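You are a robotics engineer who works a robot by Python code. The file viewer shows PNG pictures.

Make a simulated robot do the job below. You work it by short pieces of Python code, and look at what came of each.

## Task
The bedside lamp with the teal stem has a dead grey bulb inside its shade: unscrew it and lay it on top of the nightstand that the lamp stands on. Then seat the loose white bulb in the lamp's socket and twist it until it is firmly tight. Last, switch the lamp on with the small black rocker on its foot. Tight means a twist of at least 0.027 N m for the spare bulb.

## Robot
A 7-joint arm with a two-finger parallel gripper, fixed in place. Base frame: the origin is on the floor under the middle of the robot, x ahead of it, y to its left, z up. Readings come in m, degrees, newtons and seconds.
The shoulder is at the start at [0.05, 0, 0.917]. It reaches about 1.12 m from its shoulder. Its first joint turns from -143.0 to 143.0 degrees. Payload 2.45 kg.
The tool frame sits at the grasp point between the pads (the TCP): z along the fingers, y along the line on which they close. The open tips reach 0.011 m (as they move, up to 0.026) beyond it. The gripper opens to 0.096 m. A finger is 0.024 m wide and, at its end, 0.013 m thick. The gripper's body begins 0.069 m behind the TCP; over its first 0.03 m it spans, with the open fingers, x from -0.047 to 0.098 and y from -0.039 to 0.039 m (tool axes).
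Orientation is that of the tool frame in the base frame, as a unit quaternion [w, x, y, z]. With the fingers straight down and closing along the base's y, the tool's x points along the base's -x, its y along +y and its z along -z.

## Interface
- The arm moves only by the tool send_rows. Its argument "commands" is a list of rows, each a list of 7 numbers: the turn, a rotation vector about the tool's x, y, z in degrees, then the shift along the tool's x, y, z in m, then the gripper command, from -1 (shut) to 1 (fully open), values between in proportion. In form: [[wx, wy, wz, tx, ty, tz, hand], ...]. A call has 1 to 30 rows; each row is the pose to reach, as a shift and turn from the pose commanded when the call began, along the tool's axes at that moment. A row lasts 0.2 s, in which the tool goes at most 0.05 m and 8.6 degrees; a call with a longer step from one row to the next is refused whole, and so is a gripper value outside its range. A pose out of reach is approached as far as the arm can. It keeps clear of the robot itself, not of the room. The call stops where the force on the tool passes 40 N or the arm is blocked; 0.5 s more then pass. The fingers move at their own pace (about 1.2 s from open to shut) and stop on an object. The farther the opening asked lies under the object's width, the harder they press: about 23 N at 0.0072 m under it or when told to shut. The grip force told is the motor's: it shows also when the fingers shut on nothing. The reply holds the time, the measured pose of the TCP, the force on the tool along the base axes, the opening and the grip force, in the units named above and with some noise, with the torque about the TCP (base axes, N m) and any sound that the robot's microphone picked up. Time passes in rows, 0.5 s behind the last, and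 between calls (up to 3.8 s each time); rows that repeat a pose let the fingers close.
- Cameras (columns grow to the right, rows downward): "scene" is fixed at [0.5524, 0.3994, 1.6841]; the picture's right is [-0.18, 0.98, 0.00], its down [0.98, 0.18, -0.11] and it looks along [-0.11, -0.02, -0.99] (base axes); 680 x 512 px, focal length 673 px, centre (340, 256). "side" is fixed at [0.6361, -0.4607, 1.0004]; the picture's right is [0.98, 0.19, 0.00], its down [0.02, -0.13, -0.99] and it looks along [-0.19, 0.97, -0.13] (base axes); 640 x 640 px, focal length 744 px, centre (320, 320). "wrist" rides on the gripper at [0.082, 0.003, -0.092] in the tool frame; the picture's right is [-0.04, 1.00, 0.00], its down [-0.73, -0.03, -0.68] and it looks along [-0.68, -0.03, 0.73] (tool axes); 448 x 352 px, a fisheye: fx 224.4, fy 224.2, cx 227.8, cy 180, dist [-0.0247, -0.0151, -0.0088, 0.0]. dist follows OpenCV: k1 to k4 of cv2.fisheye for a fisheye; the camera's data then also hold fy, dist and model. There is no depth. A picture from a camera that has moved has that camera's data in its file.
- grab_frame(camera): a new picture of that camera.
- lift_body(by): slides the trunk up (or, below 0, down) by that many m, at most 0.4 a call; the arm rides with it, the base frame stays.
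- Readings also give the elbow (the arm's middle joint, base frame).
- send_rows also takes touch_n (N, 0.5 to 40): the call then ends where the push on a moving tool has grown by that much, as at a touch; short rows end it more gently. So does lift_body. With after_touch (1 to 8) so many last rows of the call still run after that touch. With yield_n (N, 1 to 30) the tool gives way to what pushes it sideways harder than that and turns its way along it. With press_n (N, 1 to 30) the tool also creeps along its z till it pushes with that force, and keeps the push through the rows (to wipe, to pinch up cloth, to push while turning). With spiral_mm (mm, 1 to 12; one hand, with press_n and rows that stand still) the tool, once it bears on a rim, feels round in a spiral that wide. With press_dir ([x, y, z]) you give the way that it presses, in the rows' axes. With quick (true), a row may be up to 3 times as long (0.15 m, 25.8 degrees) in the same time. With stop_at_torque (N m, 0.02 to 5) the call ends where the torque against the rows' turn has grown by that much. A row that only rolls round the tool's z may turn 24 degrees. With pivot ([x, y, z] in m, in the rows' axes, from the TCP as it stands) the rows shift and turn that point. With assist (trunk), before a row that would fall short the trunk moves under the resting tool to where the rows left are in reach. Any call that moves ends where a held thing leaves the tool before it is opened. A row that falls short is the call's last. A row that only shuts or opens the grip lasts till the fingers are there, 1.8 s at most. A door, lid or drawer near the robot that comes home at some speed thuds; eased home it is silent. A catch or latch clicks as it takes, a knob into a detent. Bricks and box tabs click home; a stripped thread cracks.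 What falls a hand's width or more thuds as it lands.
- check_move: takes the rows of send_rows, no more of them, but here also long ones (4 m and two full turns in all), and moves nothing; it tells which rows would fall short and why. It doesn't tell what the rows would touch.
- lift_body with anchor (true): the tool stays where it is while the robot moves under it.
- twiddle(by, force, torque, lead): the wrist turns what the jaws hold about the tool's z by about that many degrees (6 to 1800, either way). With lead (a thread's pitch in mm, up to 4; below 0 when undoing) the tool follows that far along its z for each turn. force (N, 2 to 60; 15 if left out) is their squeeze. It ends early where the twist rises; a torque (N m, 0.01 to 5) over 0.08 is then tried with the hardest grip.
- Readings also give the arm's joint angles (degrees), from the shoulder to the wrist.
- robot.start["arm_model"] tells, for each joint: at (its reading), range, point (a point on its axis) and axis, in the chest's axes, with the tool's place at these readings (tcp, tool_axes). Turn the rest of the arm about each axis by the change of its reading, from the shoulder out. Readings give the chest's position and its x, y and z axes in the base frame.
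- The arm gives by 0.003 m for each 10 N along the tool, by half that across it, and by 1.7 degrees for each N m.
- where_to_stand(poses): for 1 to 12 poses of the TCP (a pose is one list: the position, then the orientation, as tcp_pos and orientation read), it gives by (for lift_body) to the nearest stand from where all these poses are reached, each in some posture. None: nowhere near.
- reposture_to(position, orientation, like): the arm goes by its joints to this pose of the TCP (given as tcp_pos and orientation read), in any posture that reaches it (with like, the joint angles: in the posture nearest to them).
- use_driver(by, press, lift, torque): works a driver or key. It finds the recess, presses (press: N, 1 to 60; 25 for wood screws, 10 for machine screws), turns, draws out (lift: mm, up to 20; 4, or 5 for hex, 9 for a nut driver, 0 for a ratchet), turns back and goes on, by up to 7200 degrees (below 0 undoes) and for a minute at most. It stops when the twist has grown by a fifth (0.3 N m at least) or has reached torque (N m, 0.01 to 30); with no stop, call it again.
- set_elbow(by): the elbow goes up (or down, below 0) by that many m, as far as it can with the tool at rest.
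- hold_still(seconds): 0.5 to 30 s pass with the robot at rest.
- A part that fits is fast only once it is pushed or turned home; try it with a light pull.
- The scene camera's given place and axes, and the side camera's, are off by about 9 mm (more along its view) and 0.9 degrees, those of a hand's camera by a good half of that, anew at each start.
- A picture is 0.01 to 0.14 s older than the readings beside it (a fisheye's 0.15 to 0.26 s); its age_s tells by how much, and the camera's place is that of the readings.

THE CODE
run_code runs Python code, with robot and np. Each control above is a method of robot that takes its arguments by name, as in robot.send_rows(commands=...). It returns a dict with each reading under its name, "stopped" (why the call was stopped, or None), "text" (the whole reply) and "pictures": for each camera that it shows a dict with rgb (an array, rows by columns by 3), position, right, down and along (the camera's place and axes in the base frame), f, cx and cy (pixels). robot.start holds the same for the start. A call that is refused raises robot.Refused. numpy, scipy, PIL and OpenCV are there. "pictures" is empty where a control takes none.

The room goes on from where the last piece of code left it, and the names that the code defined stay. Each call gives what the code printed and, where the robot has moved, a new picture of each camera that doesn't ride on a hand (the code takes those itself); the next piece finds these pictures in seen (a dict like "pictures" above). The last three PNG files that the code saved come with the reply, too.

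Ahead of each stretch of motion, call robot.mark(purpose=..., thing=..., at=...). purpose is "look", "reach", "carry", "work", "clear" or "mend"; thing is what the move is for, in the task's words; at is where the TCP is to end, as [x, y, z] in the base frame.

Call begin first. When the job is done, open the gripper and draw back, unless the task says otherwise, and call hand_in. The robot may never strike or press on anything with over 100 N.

Request:
begin()

```text
The code runs in /workdir/runs/start0.
time_s: 0.0
tcp_pos: [0.4727, 0.0387, 1.1085]
orientation: [0.0, 0.0, 1.0, -0.001]
wrist_force: [0.7, -0.7, -0.6]
ft_torque: [-0.04, 0.0, -0.01]
width: 0.0961
grasp_force: 0.0
joint angles: [-3.6, 3.2, -1.6, 23.3, 3.2, 25.7, 3.4]
elbow: [0.2585, 0.026, 1.4552]
trunk travel left (down, up): [-0.577, 0.063]
chest position: [-0.0012, 0.0001, 1.0027]
chest axes: [[1.0, 0.0, 0.0], [0.0, 1.0, -0.0001], [0.0, 0.0001, 1.0]]
at 0 s; pictures: scene, side
```

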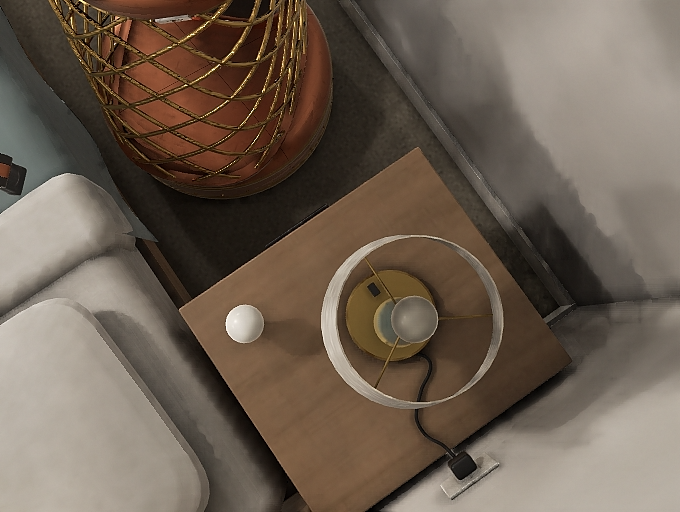

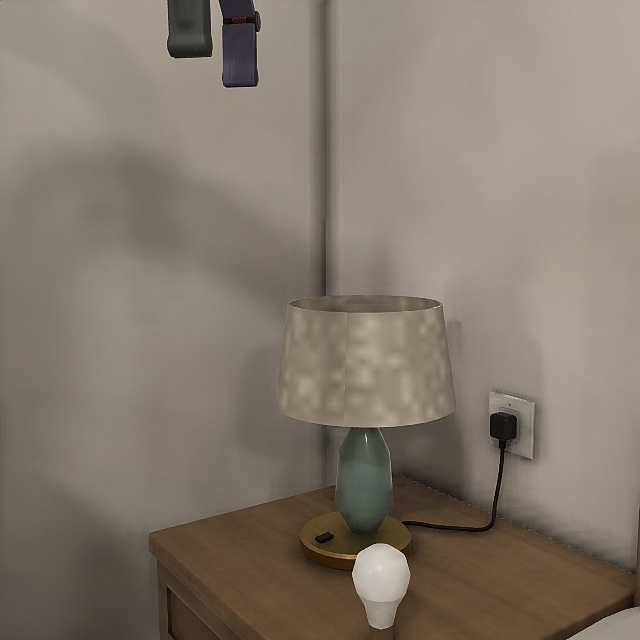

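```python
import cv2, json
from PIL import Image
s=robot.start
print({k:v for k,v in s.items() if k not in('pictures','text')})
for k,p in s['pictures'].items():
    print(k,{a:b for a,b in p.items() if a!='rgb'})
def crop(p,box,sc,name):
    im=Image.fromarray(p['rgb'] if isinstance(p,dict) else p).crop(box)
    im=im.resize((im.width*sc,im.height*sc),Image.BICUBIC); im.save(name)
crop(s['pictures']['scene'],(200,200,540,440),4,'a.png')
crop(s['pictures']['side'],(260,280,480,640),4,'b.png')
w=robot.grab_frame(camera='wrist')
print(w.keys()); print(w['text'])
pw=w['pictures']['wrist']
print({a:b for a,b in pw.items() if a!='rgb'})
crop(pw,(0,0,448,352),2,'c.png')
```

```text
{'stopped': None, 'time_s': 0.0, 'tcp_pos': [0.4727, 0.0387, 1.1085], 'orientation': [0.0, 0.0, 1.0, -0.001], 'wrist_force': [0.7, -0.7, -0.6], 'ft_torque': [-0.04, 0.0, -0.01], 'width': 0.0961, 'grasp_force': 0.0, 'joint angles': [-3.6, 3.2, -1.6, 23.3, 3.2, 25.7, 3.4], 'elbow': [0.2585, 0.026, 1.4552], 'trunk travel left (down, up)': [-0.577, 0.063], 'chest position': [-0.0012, 0.0001, 1.0027], 'chest axes': [[1.0, 0.0, 0.0], [0.0, 1.0, -0.0001], [0.0, 0.0001, 1.0]], 'arm_model': {'at': [-3.56, 3.25, -1.59, 23.27, 3.21, 25.73, 3.38], 'range': [[-141.0, 141.0], [-24.0, 37.0], [-36.0, 36.0], [-17.0, 37.0], [-164.0, 164.0], [-39.0, 39.0], [-172.0, 172.0]], 'point': [[0.05, -0.0001, -0.0849], [0.0618, 0.0006, 0.1389], [0.0852, 0.004, 0.2763], [0.2604, 0.0263, 0.4544], [0.3282, 0.0303, 0.439], [0.473, 0.0389, 0.319], [0.473, 0.0389, 0.259]], 'axis': [[0.0, 0.0001, -1.0], [-0.1862, 2.9942, 0.0003], [1.9674, 0.1224, -0.3384], [-0.2853, 3.9839, -0.218], [0.9734, 0.0576, -0.2219], [-0.1771, 2.9948, 0.0001], [-0.0003, 0.0, -1.0]], 'slides': [False, False, False, False, False, False, False], 'tcp': [0.473,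 0.0389, 0.1074], 'tool_axes': [[-1.0, 0.0, 0.0003], [0.0, 1.0, 0.0], [-0.0003, 0.0, -1.0]]}}
scene {'position': array([0.5524, 0.3994, 1.6841]), 'right': array([-0.1773,  0.9842,  0.    ]), 'down': array([ 0.9782,  0.1762, -0.11  ]), 'along': array([-0.1082, -0.0195, -0.9939]), 'f': 672.9, 'cx': 340.0, 'cy': 256.0, 'age_s': 0.102}
wrist {'position': array([0.3915, 0.0428, 1.201 ]), 'right': array([ 4.030e-02,  9.992e-01, -5.000e-04]), 'down': array([ 0.7341, -0.0293,  0.6785]), 'along': array([ 0.6779, -0.0277, -0.7346]), 'f': 224.4, 'cx': 227.8, 'cy': 180.0, 'fy': 224.2, 'dist': array([-0.0247, -0.0151, -0.0088,  0.    ]), 'model': 'fisheye', 'age_s': 0.19}
side {'position': array([ 0.6361, -0.4607,  1.0004]), 'right': array([0.9823, 0.1872, 0.    ]), 'down': array([ 0.0249, -0.1307, -0.9911]), 'along': array([-0.1856,  0.9736, -0.1331]), 'f': 743.5, 'cx': 320.0, 'cy': 320.0, 'age_s': 0.048}
dict_keys(['stopped', 'text', 'taken', 'pictures'])
taken
{'position': array([0.3915, 0.0428, 1.201 ]), 'right': array([ 4.030e-02,  9.992e-01, -5.000e-04]), 'down': array([ 0.7341, -0.0293,  0.6785]), 'along': array([ 0.6779, -0.0277, -0.7346]), 'f': 224.4, 'cx': 227.8, 'cy': 180.0, 'fy': 224.2, 'dist': array([-0.0247, -0.0151, -0.0088,  0.    ]), 'model': 'fisheye', 'age_s': 0.19}
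at 0 s; pictures: a.png, b.png, c.png
```

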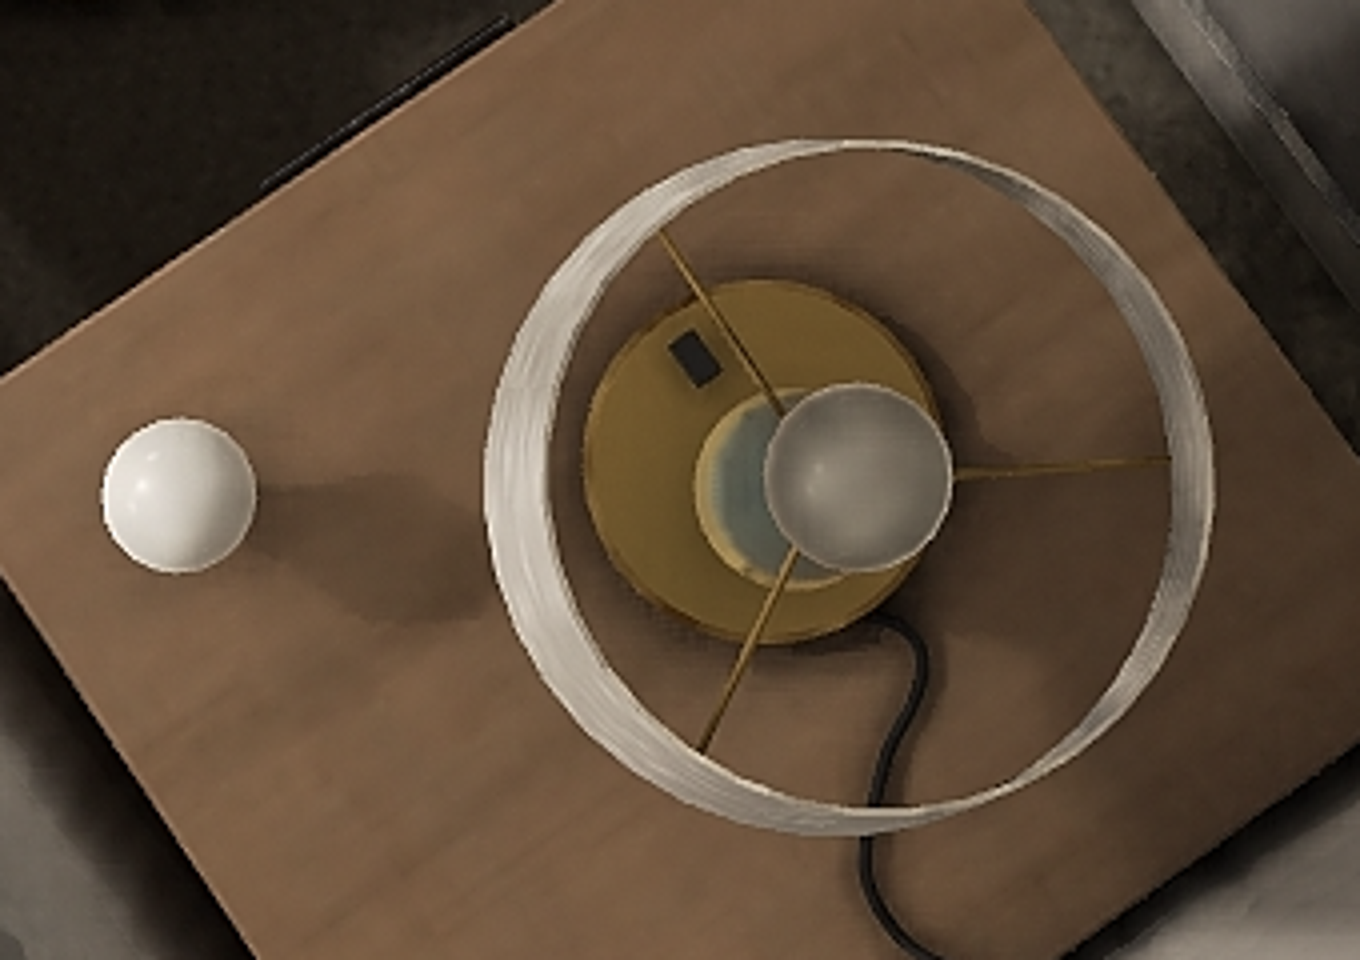

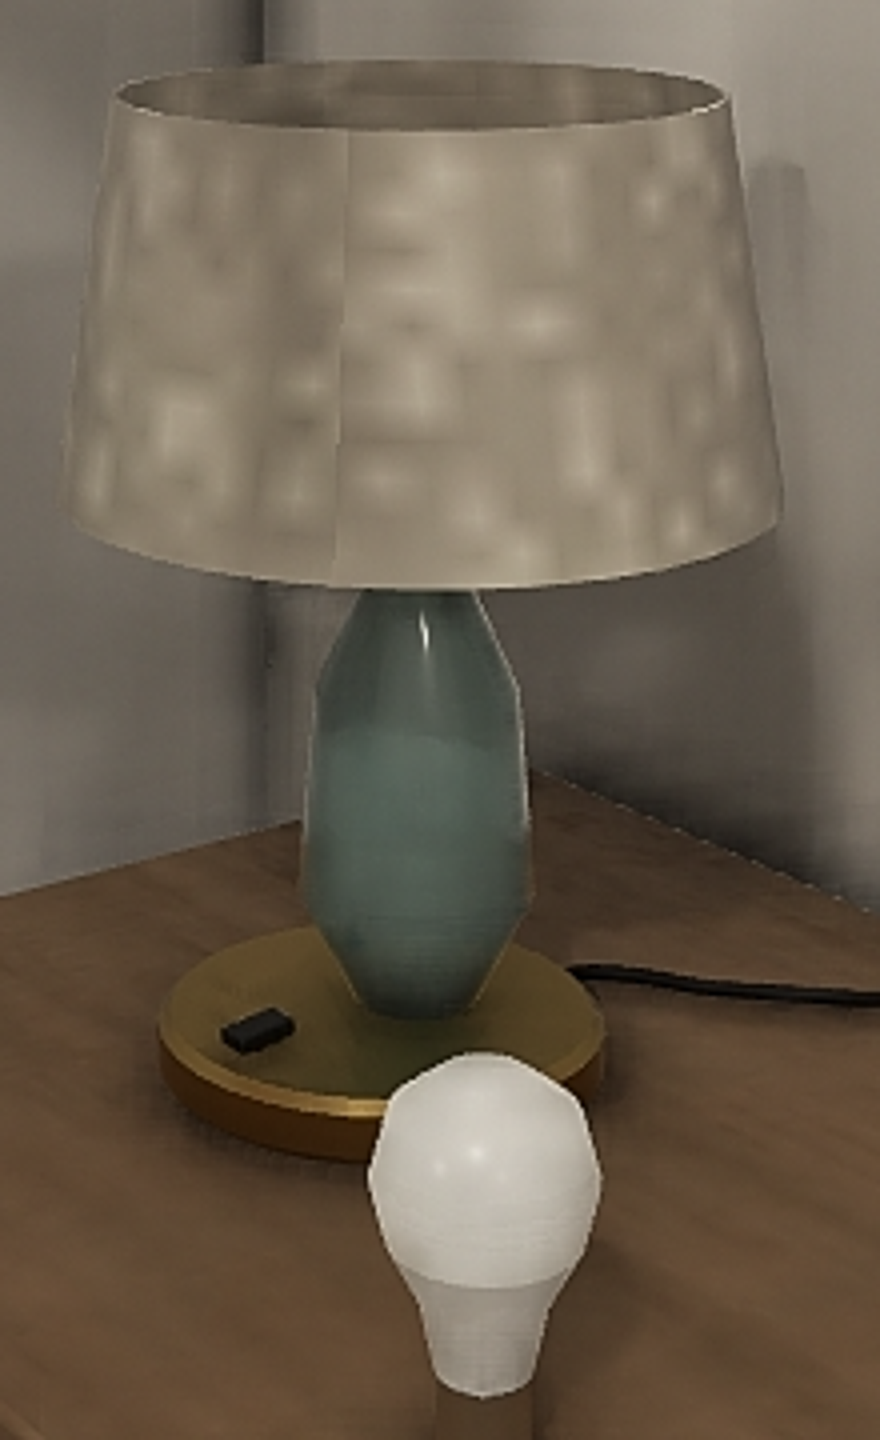

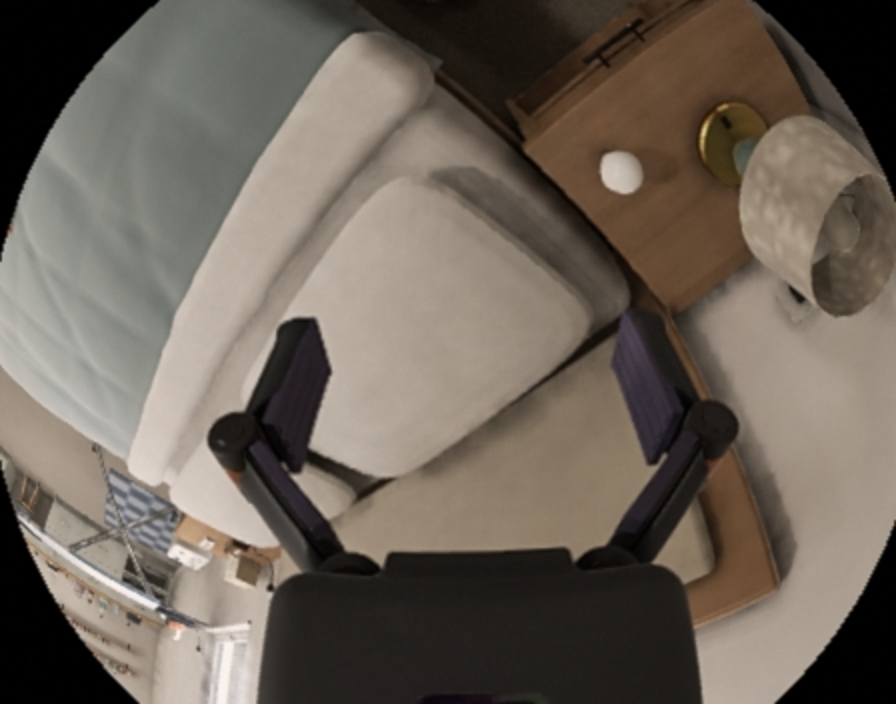

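```python
from scipy.spatial.transform import Rotation as Rot
from scipy.optimize import least_squares
np.set_printoptions(precision=4,suppress=True)
def ray(p,u,v):
    if p.get('model')=='fisheye':
        K=np.array([[p['f'],0,p['cx']],[0,p['fy'],p['cy']],[0,0,1.]])
        x,y=cv2.fisheye.undistortPoints(np.array([[[u,v]]],float),K,np.array(p['dist'],float))[0,0]
    else:
        x,y=(u-p['cx'])/p['f'],(v-p['cy'])/p['f']
    d=x*np.array(p['right'])+y*np.array(p['down'])+np.array(p['along'])
    return np.array(p['position']),d/np.linalg.norm(d)
def proj(p,X):
    X=np.atleast_2d(X)-p['position']
    c=np.stack([X@p['right'],X@p['down'],X@p['along']],1)
    if p.get('model')=='fisheye':
        r=np.hypot(c[:,0],c[:,1]); th=np.arctan2(r,c[:,2]); k=p['dist']
        td=th*(1+k[0]*th**2+k[1]*th**4+k[2]*th**6+k[3]*th**8)
        return np.stack([p['cx']+p['f']*td*c[:,0]/r,p['cy']+p['fy']*td*c[:,1]/r],1)
    return np.stack([p['cx']+p['f']*c[:,0]/c[:,2],p['cy']+p['f']*c[:,1]/c[:,2]],1)
def tri(rs):
    A=np.zeros((3,3));b=np.zeros(3)
    for o,d in rs:
        M=np.eye(3)-np.outer(d,d);A+=M;b+=M@o
    X=np.linalg.solve(A,b)
    return X,[np.linalg.norm(np.cross(X-o,d)) for o,d in rs]
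def atz(p,u,v,z):
    o,d=ray(p,u,v);return o+d*(z-o[2])/d[2]
sc0=s['pictures']['scene'];sd0=s['pictures']['side'];w0=pw
print('white',tri([ray(sc0,245,324),ray(sd0,381.25,574.5)]),tri([ray(sc0,245,324),ray(sd0,381.25,574.5),ray(w0,311.5,86.5)]))
print('rocker',tri([ray(sc0,373.5,289.7),ray(sd0,324.3,536.5)]),tri([ray(sc0,373.5,289.7),ray(sd0,324.3,536.5),ray(w0,363,61)]))
print('shade top',tri([ray(sc0,420.3,319.3),ray(sd0,365.5,303.7)]))
print('foot top',tri([ray(sc0,391,315.5),ray(sd0,355.5,535)]))
print('corner',tri([ray(sc0,419,147),ray(sd0,149,534)]))
print('corner',tri([ray(sc0,573,360),ray(sd0,385,470)]))
for X in [[0.4727,0.0387-0.054,1.1085-.011],[0.4727,0.0387+0.054,1.1085-.011]]:
    print(proj(sd0,X))
crop(sd0,(140,0,300,110),6,'a.png')
crop(sd0,(290,500,430,640),8,'b.png')
crop(w0,(260,0,448,180),6,'c.png')
```

```text
white (array([0.566 , 0.2535, 0.6433]), [np.float64(0.002632641481079665), np.float64(0.0026326414810795527)]) (array([0.5686, 0.2545, 0.6461]), [np.float64(0.0003170148308306743), np.float64(0.005989243691713831), np.float64(0.006055945940076936)])
rocker (array([0.4741, 0.4405, 0.5947]), [np.float64(0.004130329784843078), np.float64(0.0041303297848430415)]) (array([0.4773, 0.4398, 0.597 ]), [np.float64(0.001697865851831361), np.float64(0.007211435376150885), np.float64(0.005946236064837123)])
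shade top (array([0.519 , 0.4891, 0.8933]), [np.float64(0.00403131613125908), np.float64(0.00403131613125912)])
foot top (array([0.5098, 0.4763, 0.5842]), [np.float64(0.004103169212736192), np.float64(0.0041031692127362854)])
corner (array([0.217 , 0.4757, 0.5611]), [np.float64(0.004695860964548167), np.float64(0.004695860964547963)])
corner (array([0.5231, 0.782 , 0.5714]), [np.float64(0.009091382186839662), np.float64(0.009091382186839818)])
[[192.8609  58.6991]]
[[243.9229  89.229 ]]
at 0 s; pictures: a.png, b.png, c.png
```

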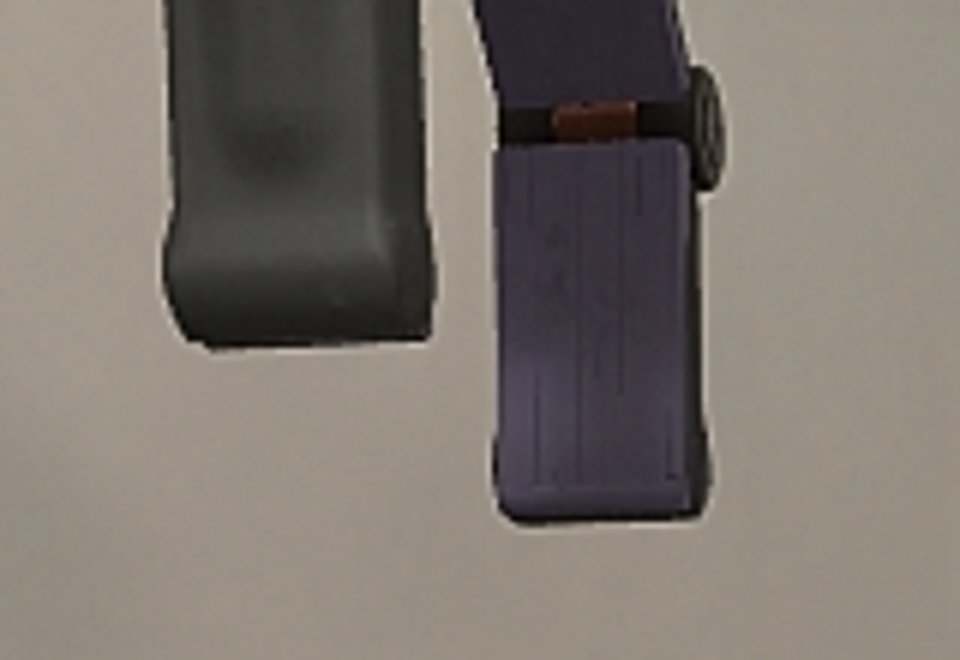

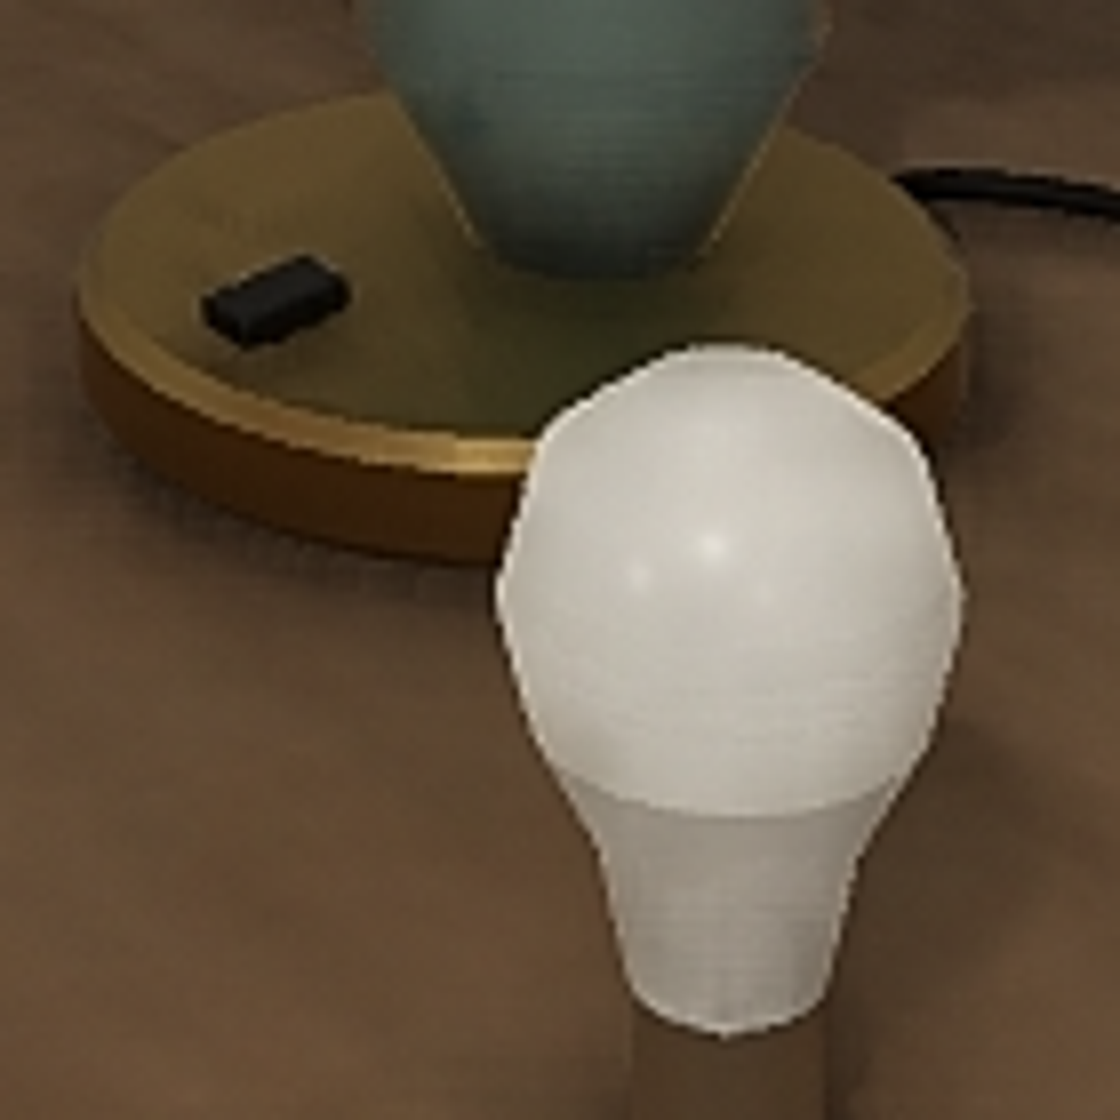

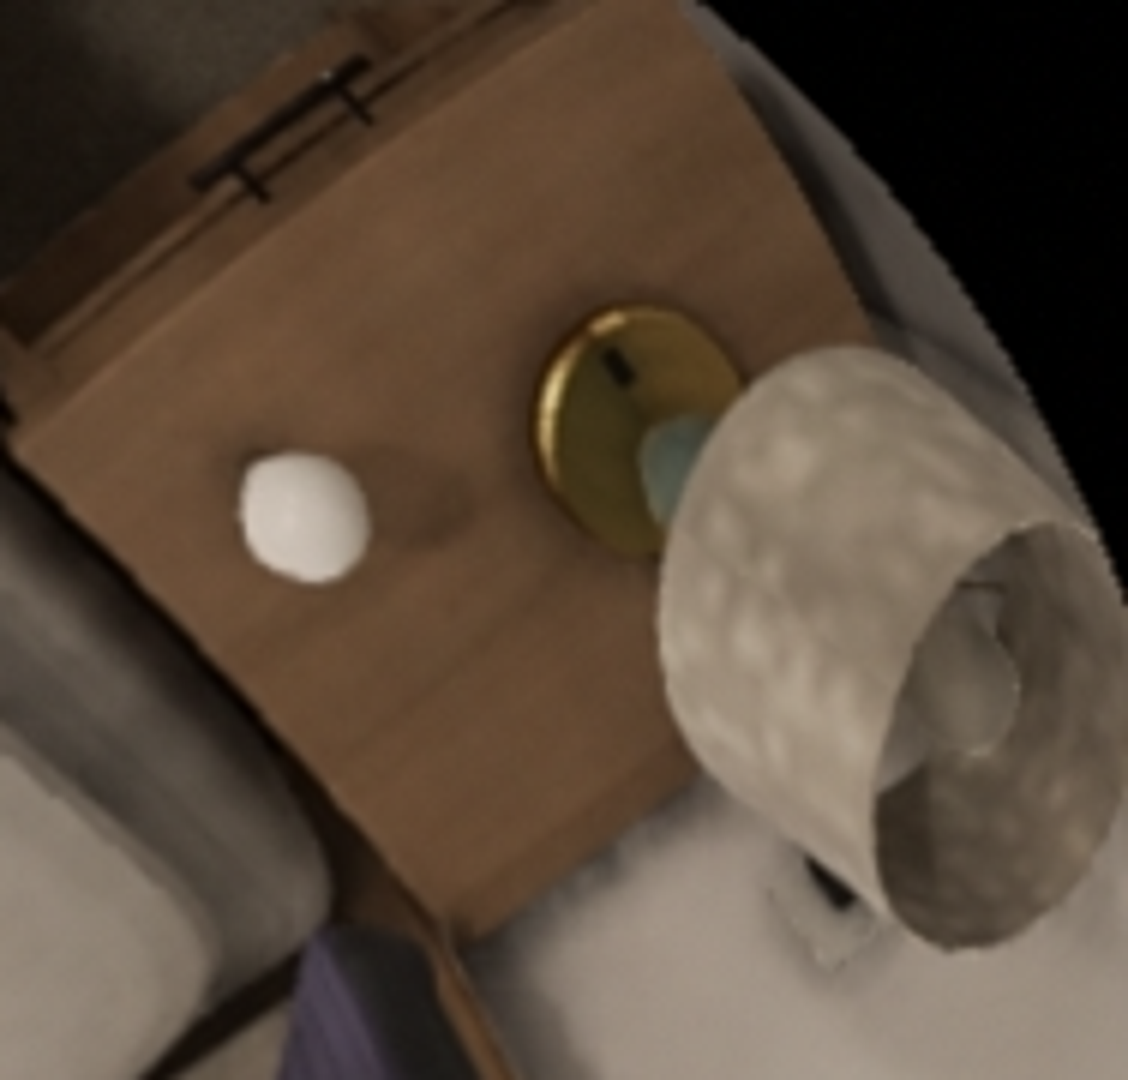

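```python
def q2R(q): return Rot.from_quat([q[1],q[2],q[3],q[0]])
def R2q(R):
    x,y,z,w=R.as_quat();return [float(w),float(x),float(y),float(z)]
Rd=Rot.from_matrix(np.diag([-1.,1,-1]))
def Rdown(yaw,tilt=0):  # tilt>0: fingers point away along the yaw direction
    return Rot.from_euler('z',yaw,degrees=True)*Rot.from_euler('y',-tilt,degrees=True)*Rd
cmd={'p':np.array(s['tcp_pos']),'R':q2R(s['orientation']),'g':1.0}
last=s
def show(r):
    print(r['text'])
def sync(r):
    cmd['p']=np.array(r['tcp_pos']);cmd['R']=q2R(r['orientation'])
def rows_from(poses):
    out=[]
    for p,R,g in poses:
        out.append([*map(float,np.degrees((cmd['R'].inv()*R).as_rotvec())),*map(float,cmd['R'].inv().apply(np.array(p)-cmd['p'])),float(g)])
    return out
def ease(t): return 0.5-0.5*np.cos(np.pi*t)
def line(p,R,g,n,p0=None,R0=None,g0=None,e=ease):
    p0=cmd['p'] if p0 is None else np.array(p0);R0=cmd['R'] if R0 is None else R0;g0=cmd['g'] if g0 is None else g0
    rv=(R0.inv()*R).as_rotvec()
    return [(p0+(np.array(p)-p0)*e(i/n),R0*Rot.from_rotvec(rv*e(i/n)),g0+(g-g0)*e(i/n)) for i in range(1,n+1)]
def send(poses,**k):
    global last
    r=robot.send_rows(commands=rows_from(poses),**k)
    cmd['p'],cmd['R'],cmd['g']=np.array(poses[-1][0]),poses[-1][1],poses[-1][2]
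    if r['stopped'] or 'press_n' in k or 'yield_n' in k: sync(r)
    last=r;show(r);return r
def gw(w): return w/0.096*2-1
for uv in [(180,309),(419,147),(573,360),(312,511),(368,511),(295,405),(330,440)]:
    print(uv,atz(sc0,*uv,0.565))
P=[[0.517,0.487,0.83]+R2q(Rdown(45)),[0.517,0.487,1.01]+R2q(Rdown(45)),[0.567,0.254,0.65]+R2q(Rdown(25)),[0.68,0.33,0.65]+R2q(Rdown(25)),[0.68,0.33,1.0]+R2q(Rdown(25)),[0.465,0.425,0.615]+R2q(Rdown(45,45))]
for p in P: print(robot.where_to_stand(poses=[p])['text'])
print(robot.where_to_stand(poses=P)['text'])
print(robot.check_move(commands=rows_from(line([0.517,0.487,0.955],Rdown(45),1,17)))['text'])
```

```text
(180, 309) [0.5647 0.1319 0.565 ]
(419, 147) [0.2228 0.4768 0.565 ]
(573, 360) [0.532  0.7852 0.565 ]
(312, 511) [0.844  0.4062 0.565 ]
(368, 511) [0.8281 0.4947 0.565 ]
(295, 405) [0.6846 0.3485 0.565 ]
(330, 440) [0.7294 0.4148 0.565 ]
by: 0.0
by: 0.0
by: 0.0
by: 0.0
by: 0.0
by: 0.0
by: 0.0
every row is in reach
at 0 s; pictures: scene, side
```

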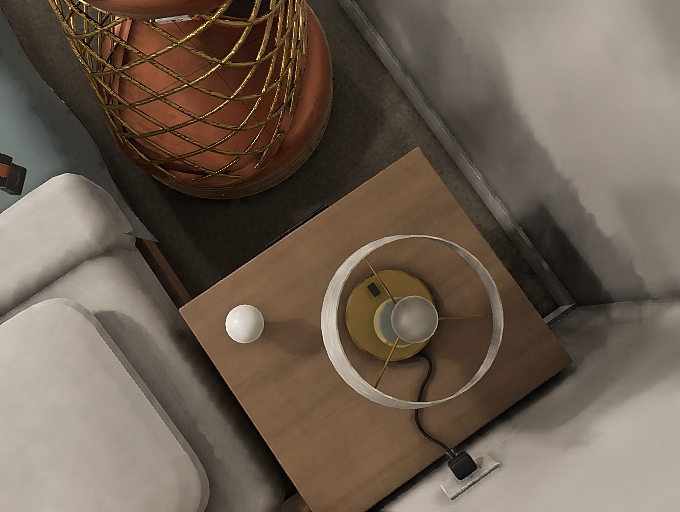

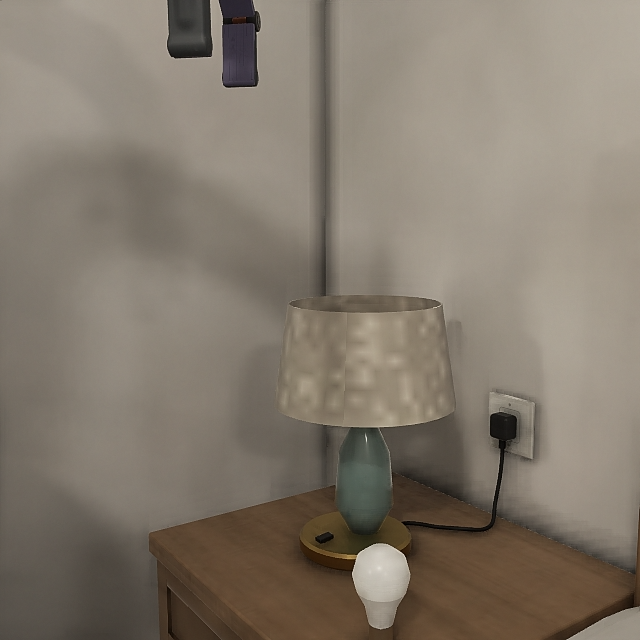

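```python
def avg(cam,n=6):
    ps=[robot.grab_frame(camera=cam)['pictures'][cam] for i in range(n)]
    p=dict(ps[-1]);p['rgb']=np.mean([q['rgb'] for q in ps],0).round().astype(np.uint8);return p
sc0=avg('scene');sd0=avg('side');w0=avg('wrist');pose0=s
robot.mark(purpose='reach',thing='dead grey bulb',at=[0.516,0.487,0.83])
r=send(line([0.516,0.487,0.94],Rdown(45),1,17))
pose1=r
w1=avg('wrist');sd1=avg('side');sc1=avg('scene')
crop(w1,(0,0,448,352),3,'a.png');crop(sd1,(240,100,480,440),4,'b.png')
```

```text
time_s: 3.9
tcp_pos: [0.5156, 0.4866, 0.9403]
orientation: [-0.001, -0.384, 0.923, 0.002]
wrist_force: [-0.6, -0.1, 0.1]
ft_torque: [-0.02, -0.02, 0.03]
width: 0.0961
grasp_force: 0.1
joint angles: [-30.0, 20.3, -11.1, 7.9, 10.8, 28.6, 3.8]
elbow: [0.3715, 0.321, 1.2569]
joints allow a turn about the tool's z of: [170.0, -180.0]
trunk travel left (down, up): [-0.577, 0.063]
chest position: [-0.0012, 0.0003, 1.0027]
chest axes: [[1.0, 0.0, 0.0], [0.0, 1.0, -0.0003], [0.0, 0.0003, 1.0]]
at 4 s; pictures: scene, side, a.png, b.png
```

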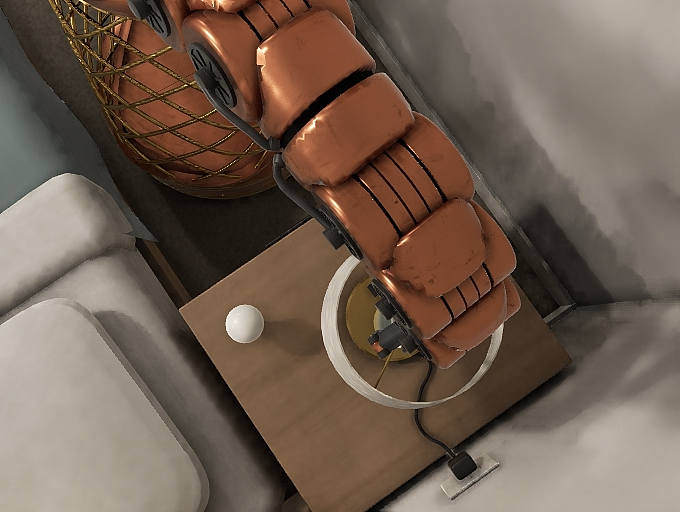

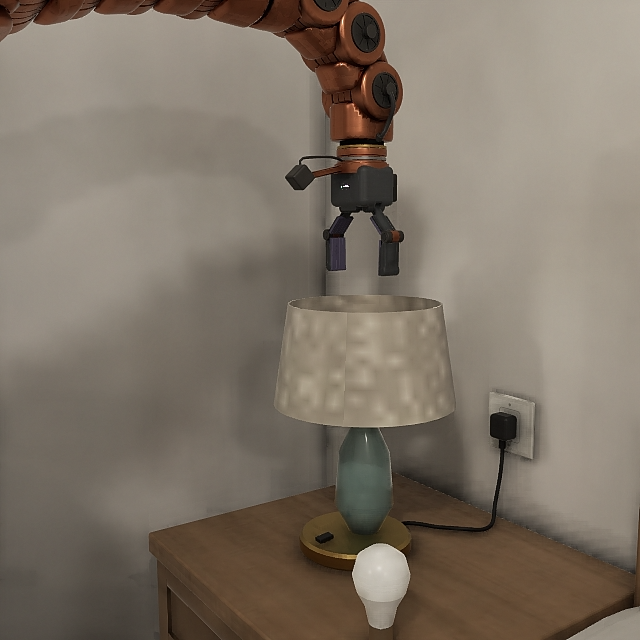

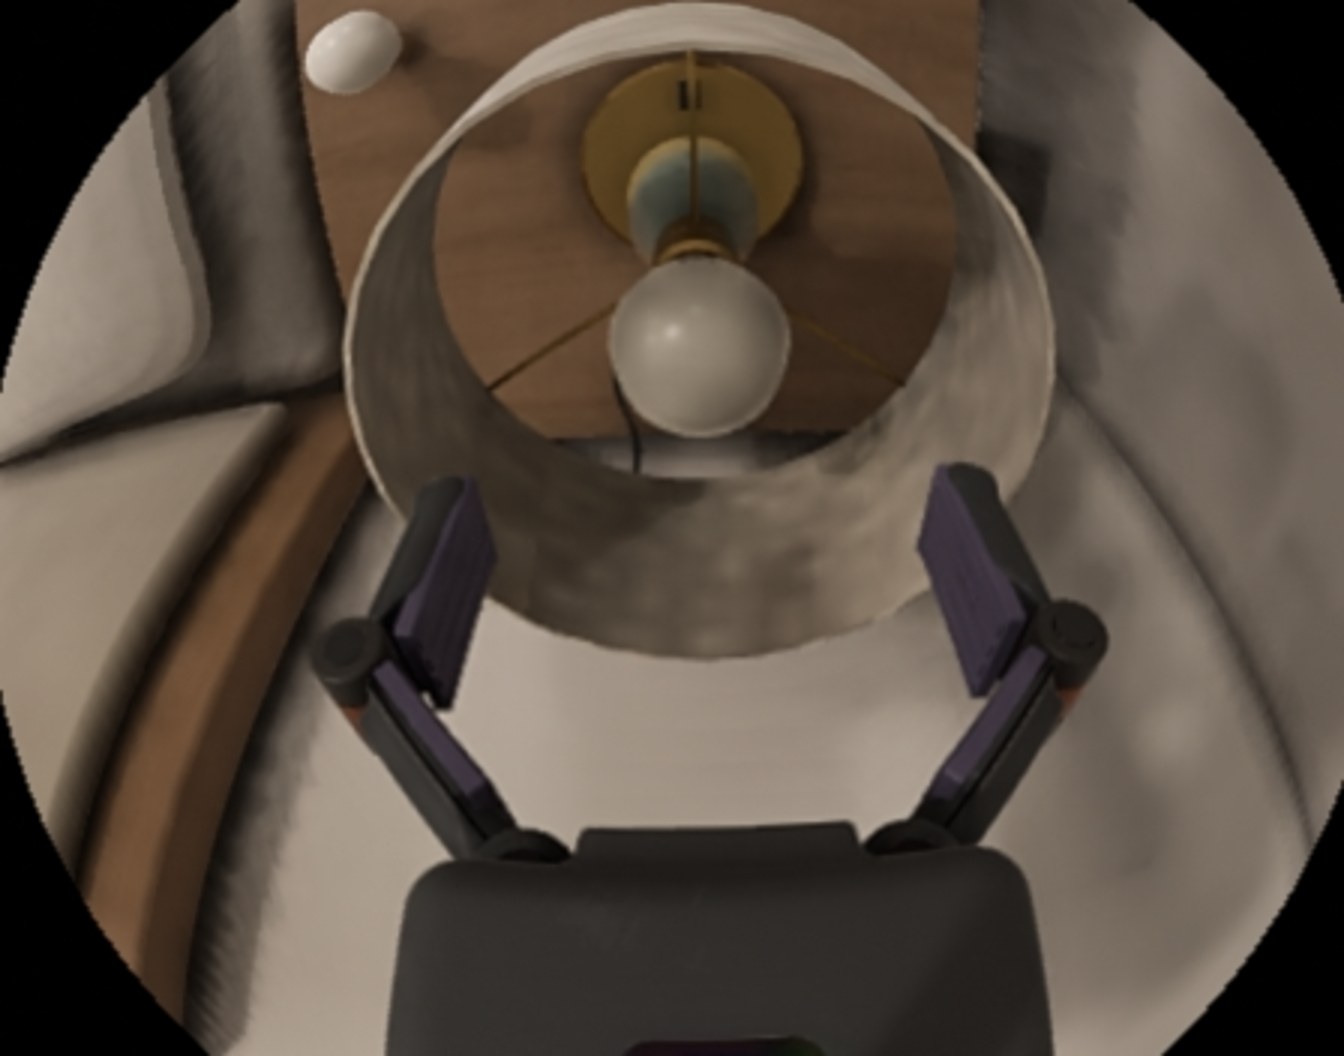

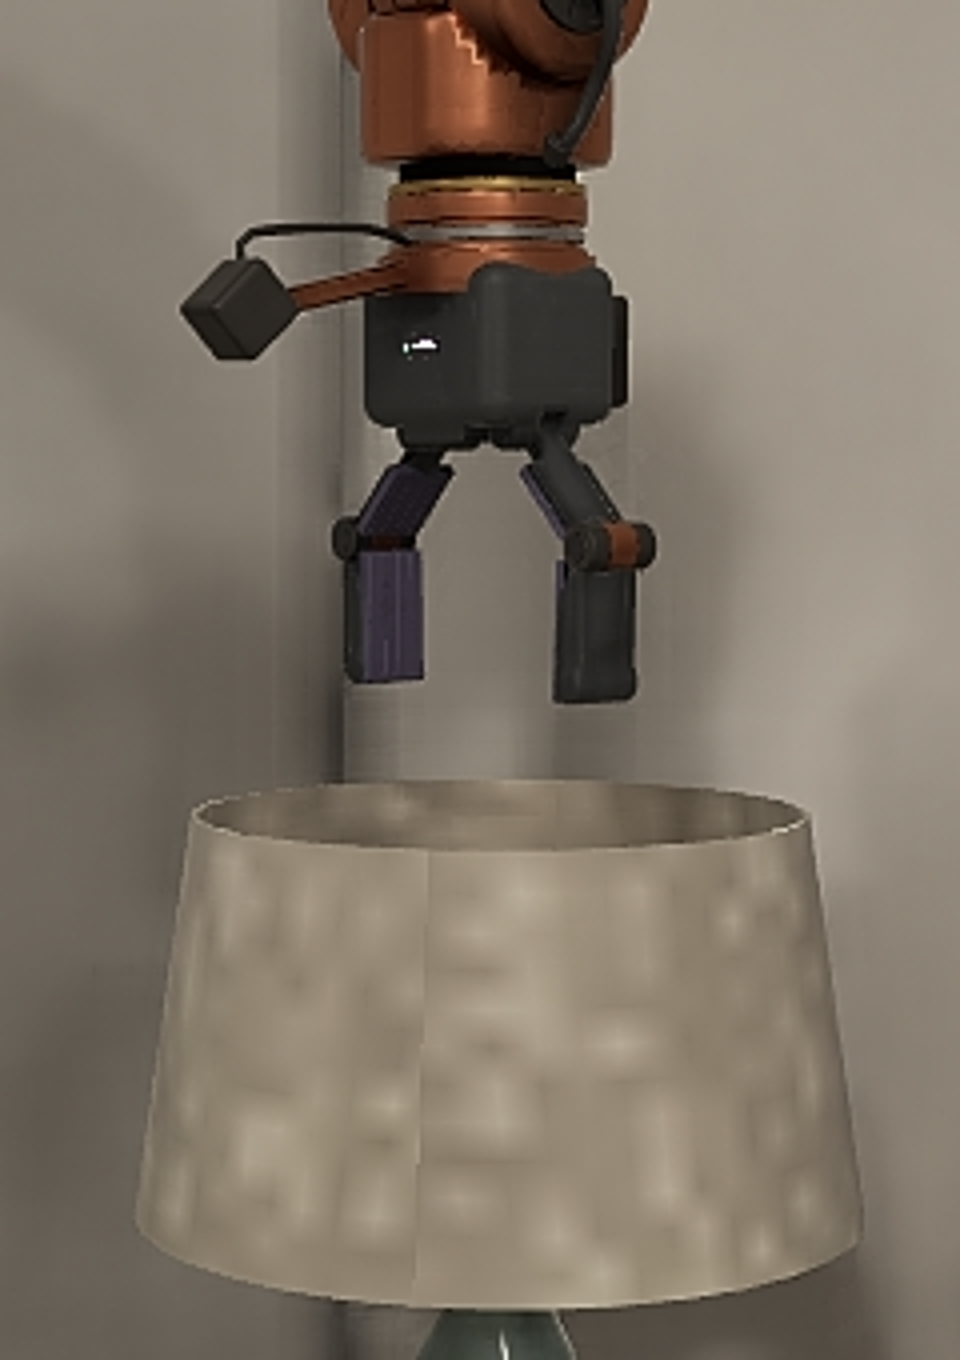

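```python
def crop(p,box,sc,name,gamma=1.0,pts=None):
    a=p['rgb'] if isinstance(p,dict) else p
    a=(255*(a/255.)**gamma).astype(np.uint8)
    im=Image.fromarray(a).crop(box)
    im=im.resize((im.width*sc,im.height*sc),Image.BICUBIC)
    if pts is not None:
        b=np.array(im)
        for u,v in pts: cv2.circle(b,(int(round((u-box[0])*sc)),int(round((v-box[1])*sc))),2,(255,0,0),-1)
        im=Image.fromarray(b)
    if name: im.save(name)
    return np.array(im)
Image.fromarray(np.hstack([crop(w1,(110,150,180,250),9,None,0.6),crop(w1,(295,150,365,250),9,None,0.6)])).save('a.png')
crop(sd1,(315,135,415,285),8,'b.png',0.7)
```

```text
at 4 s; pictures: a.png, b.png
```

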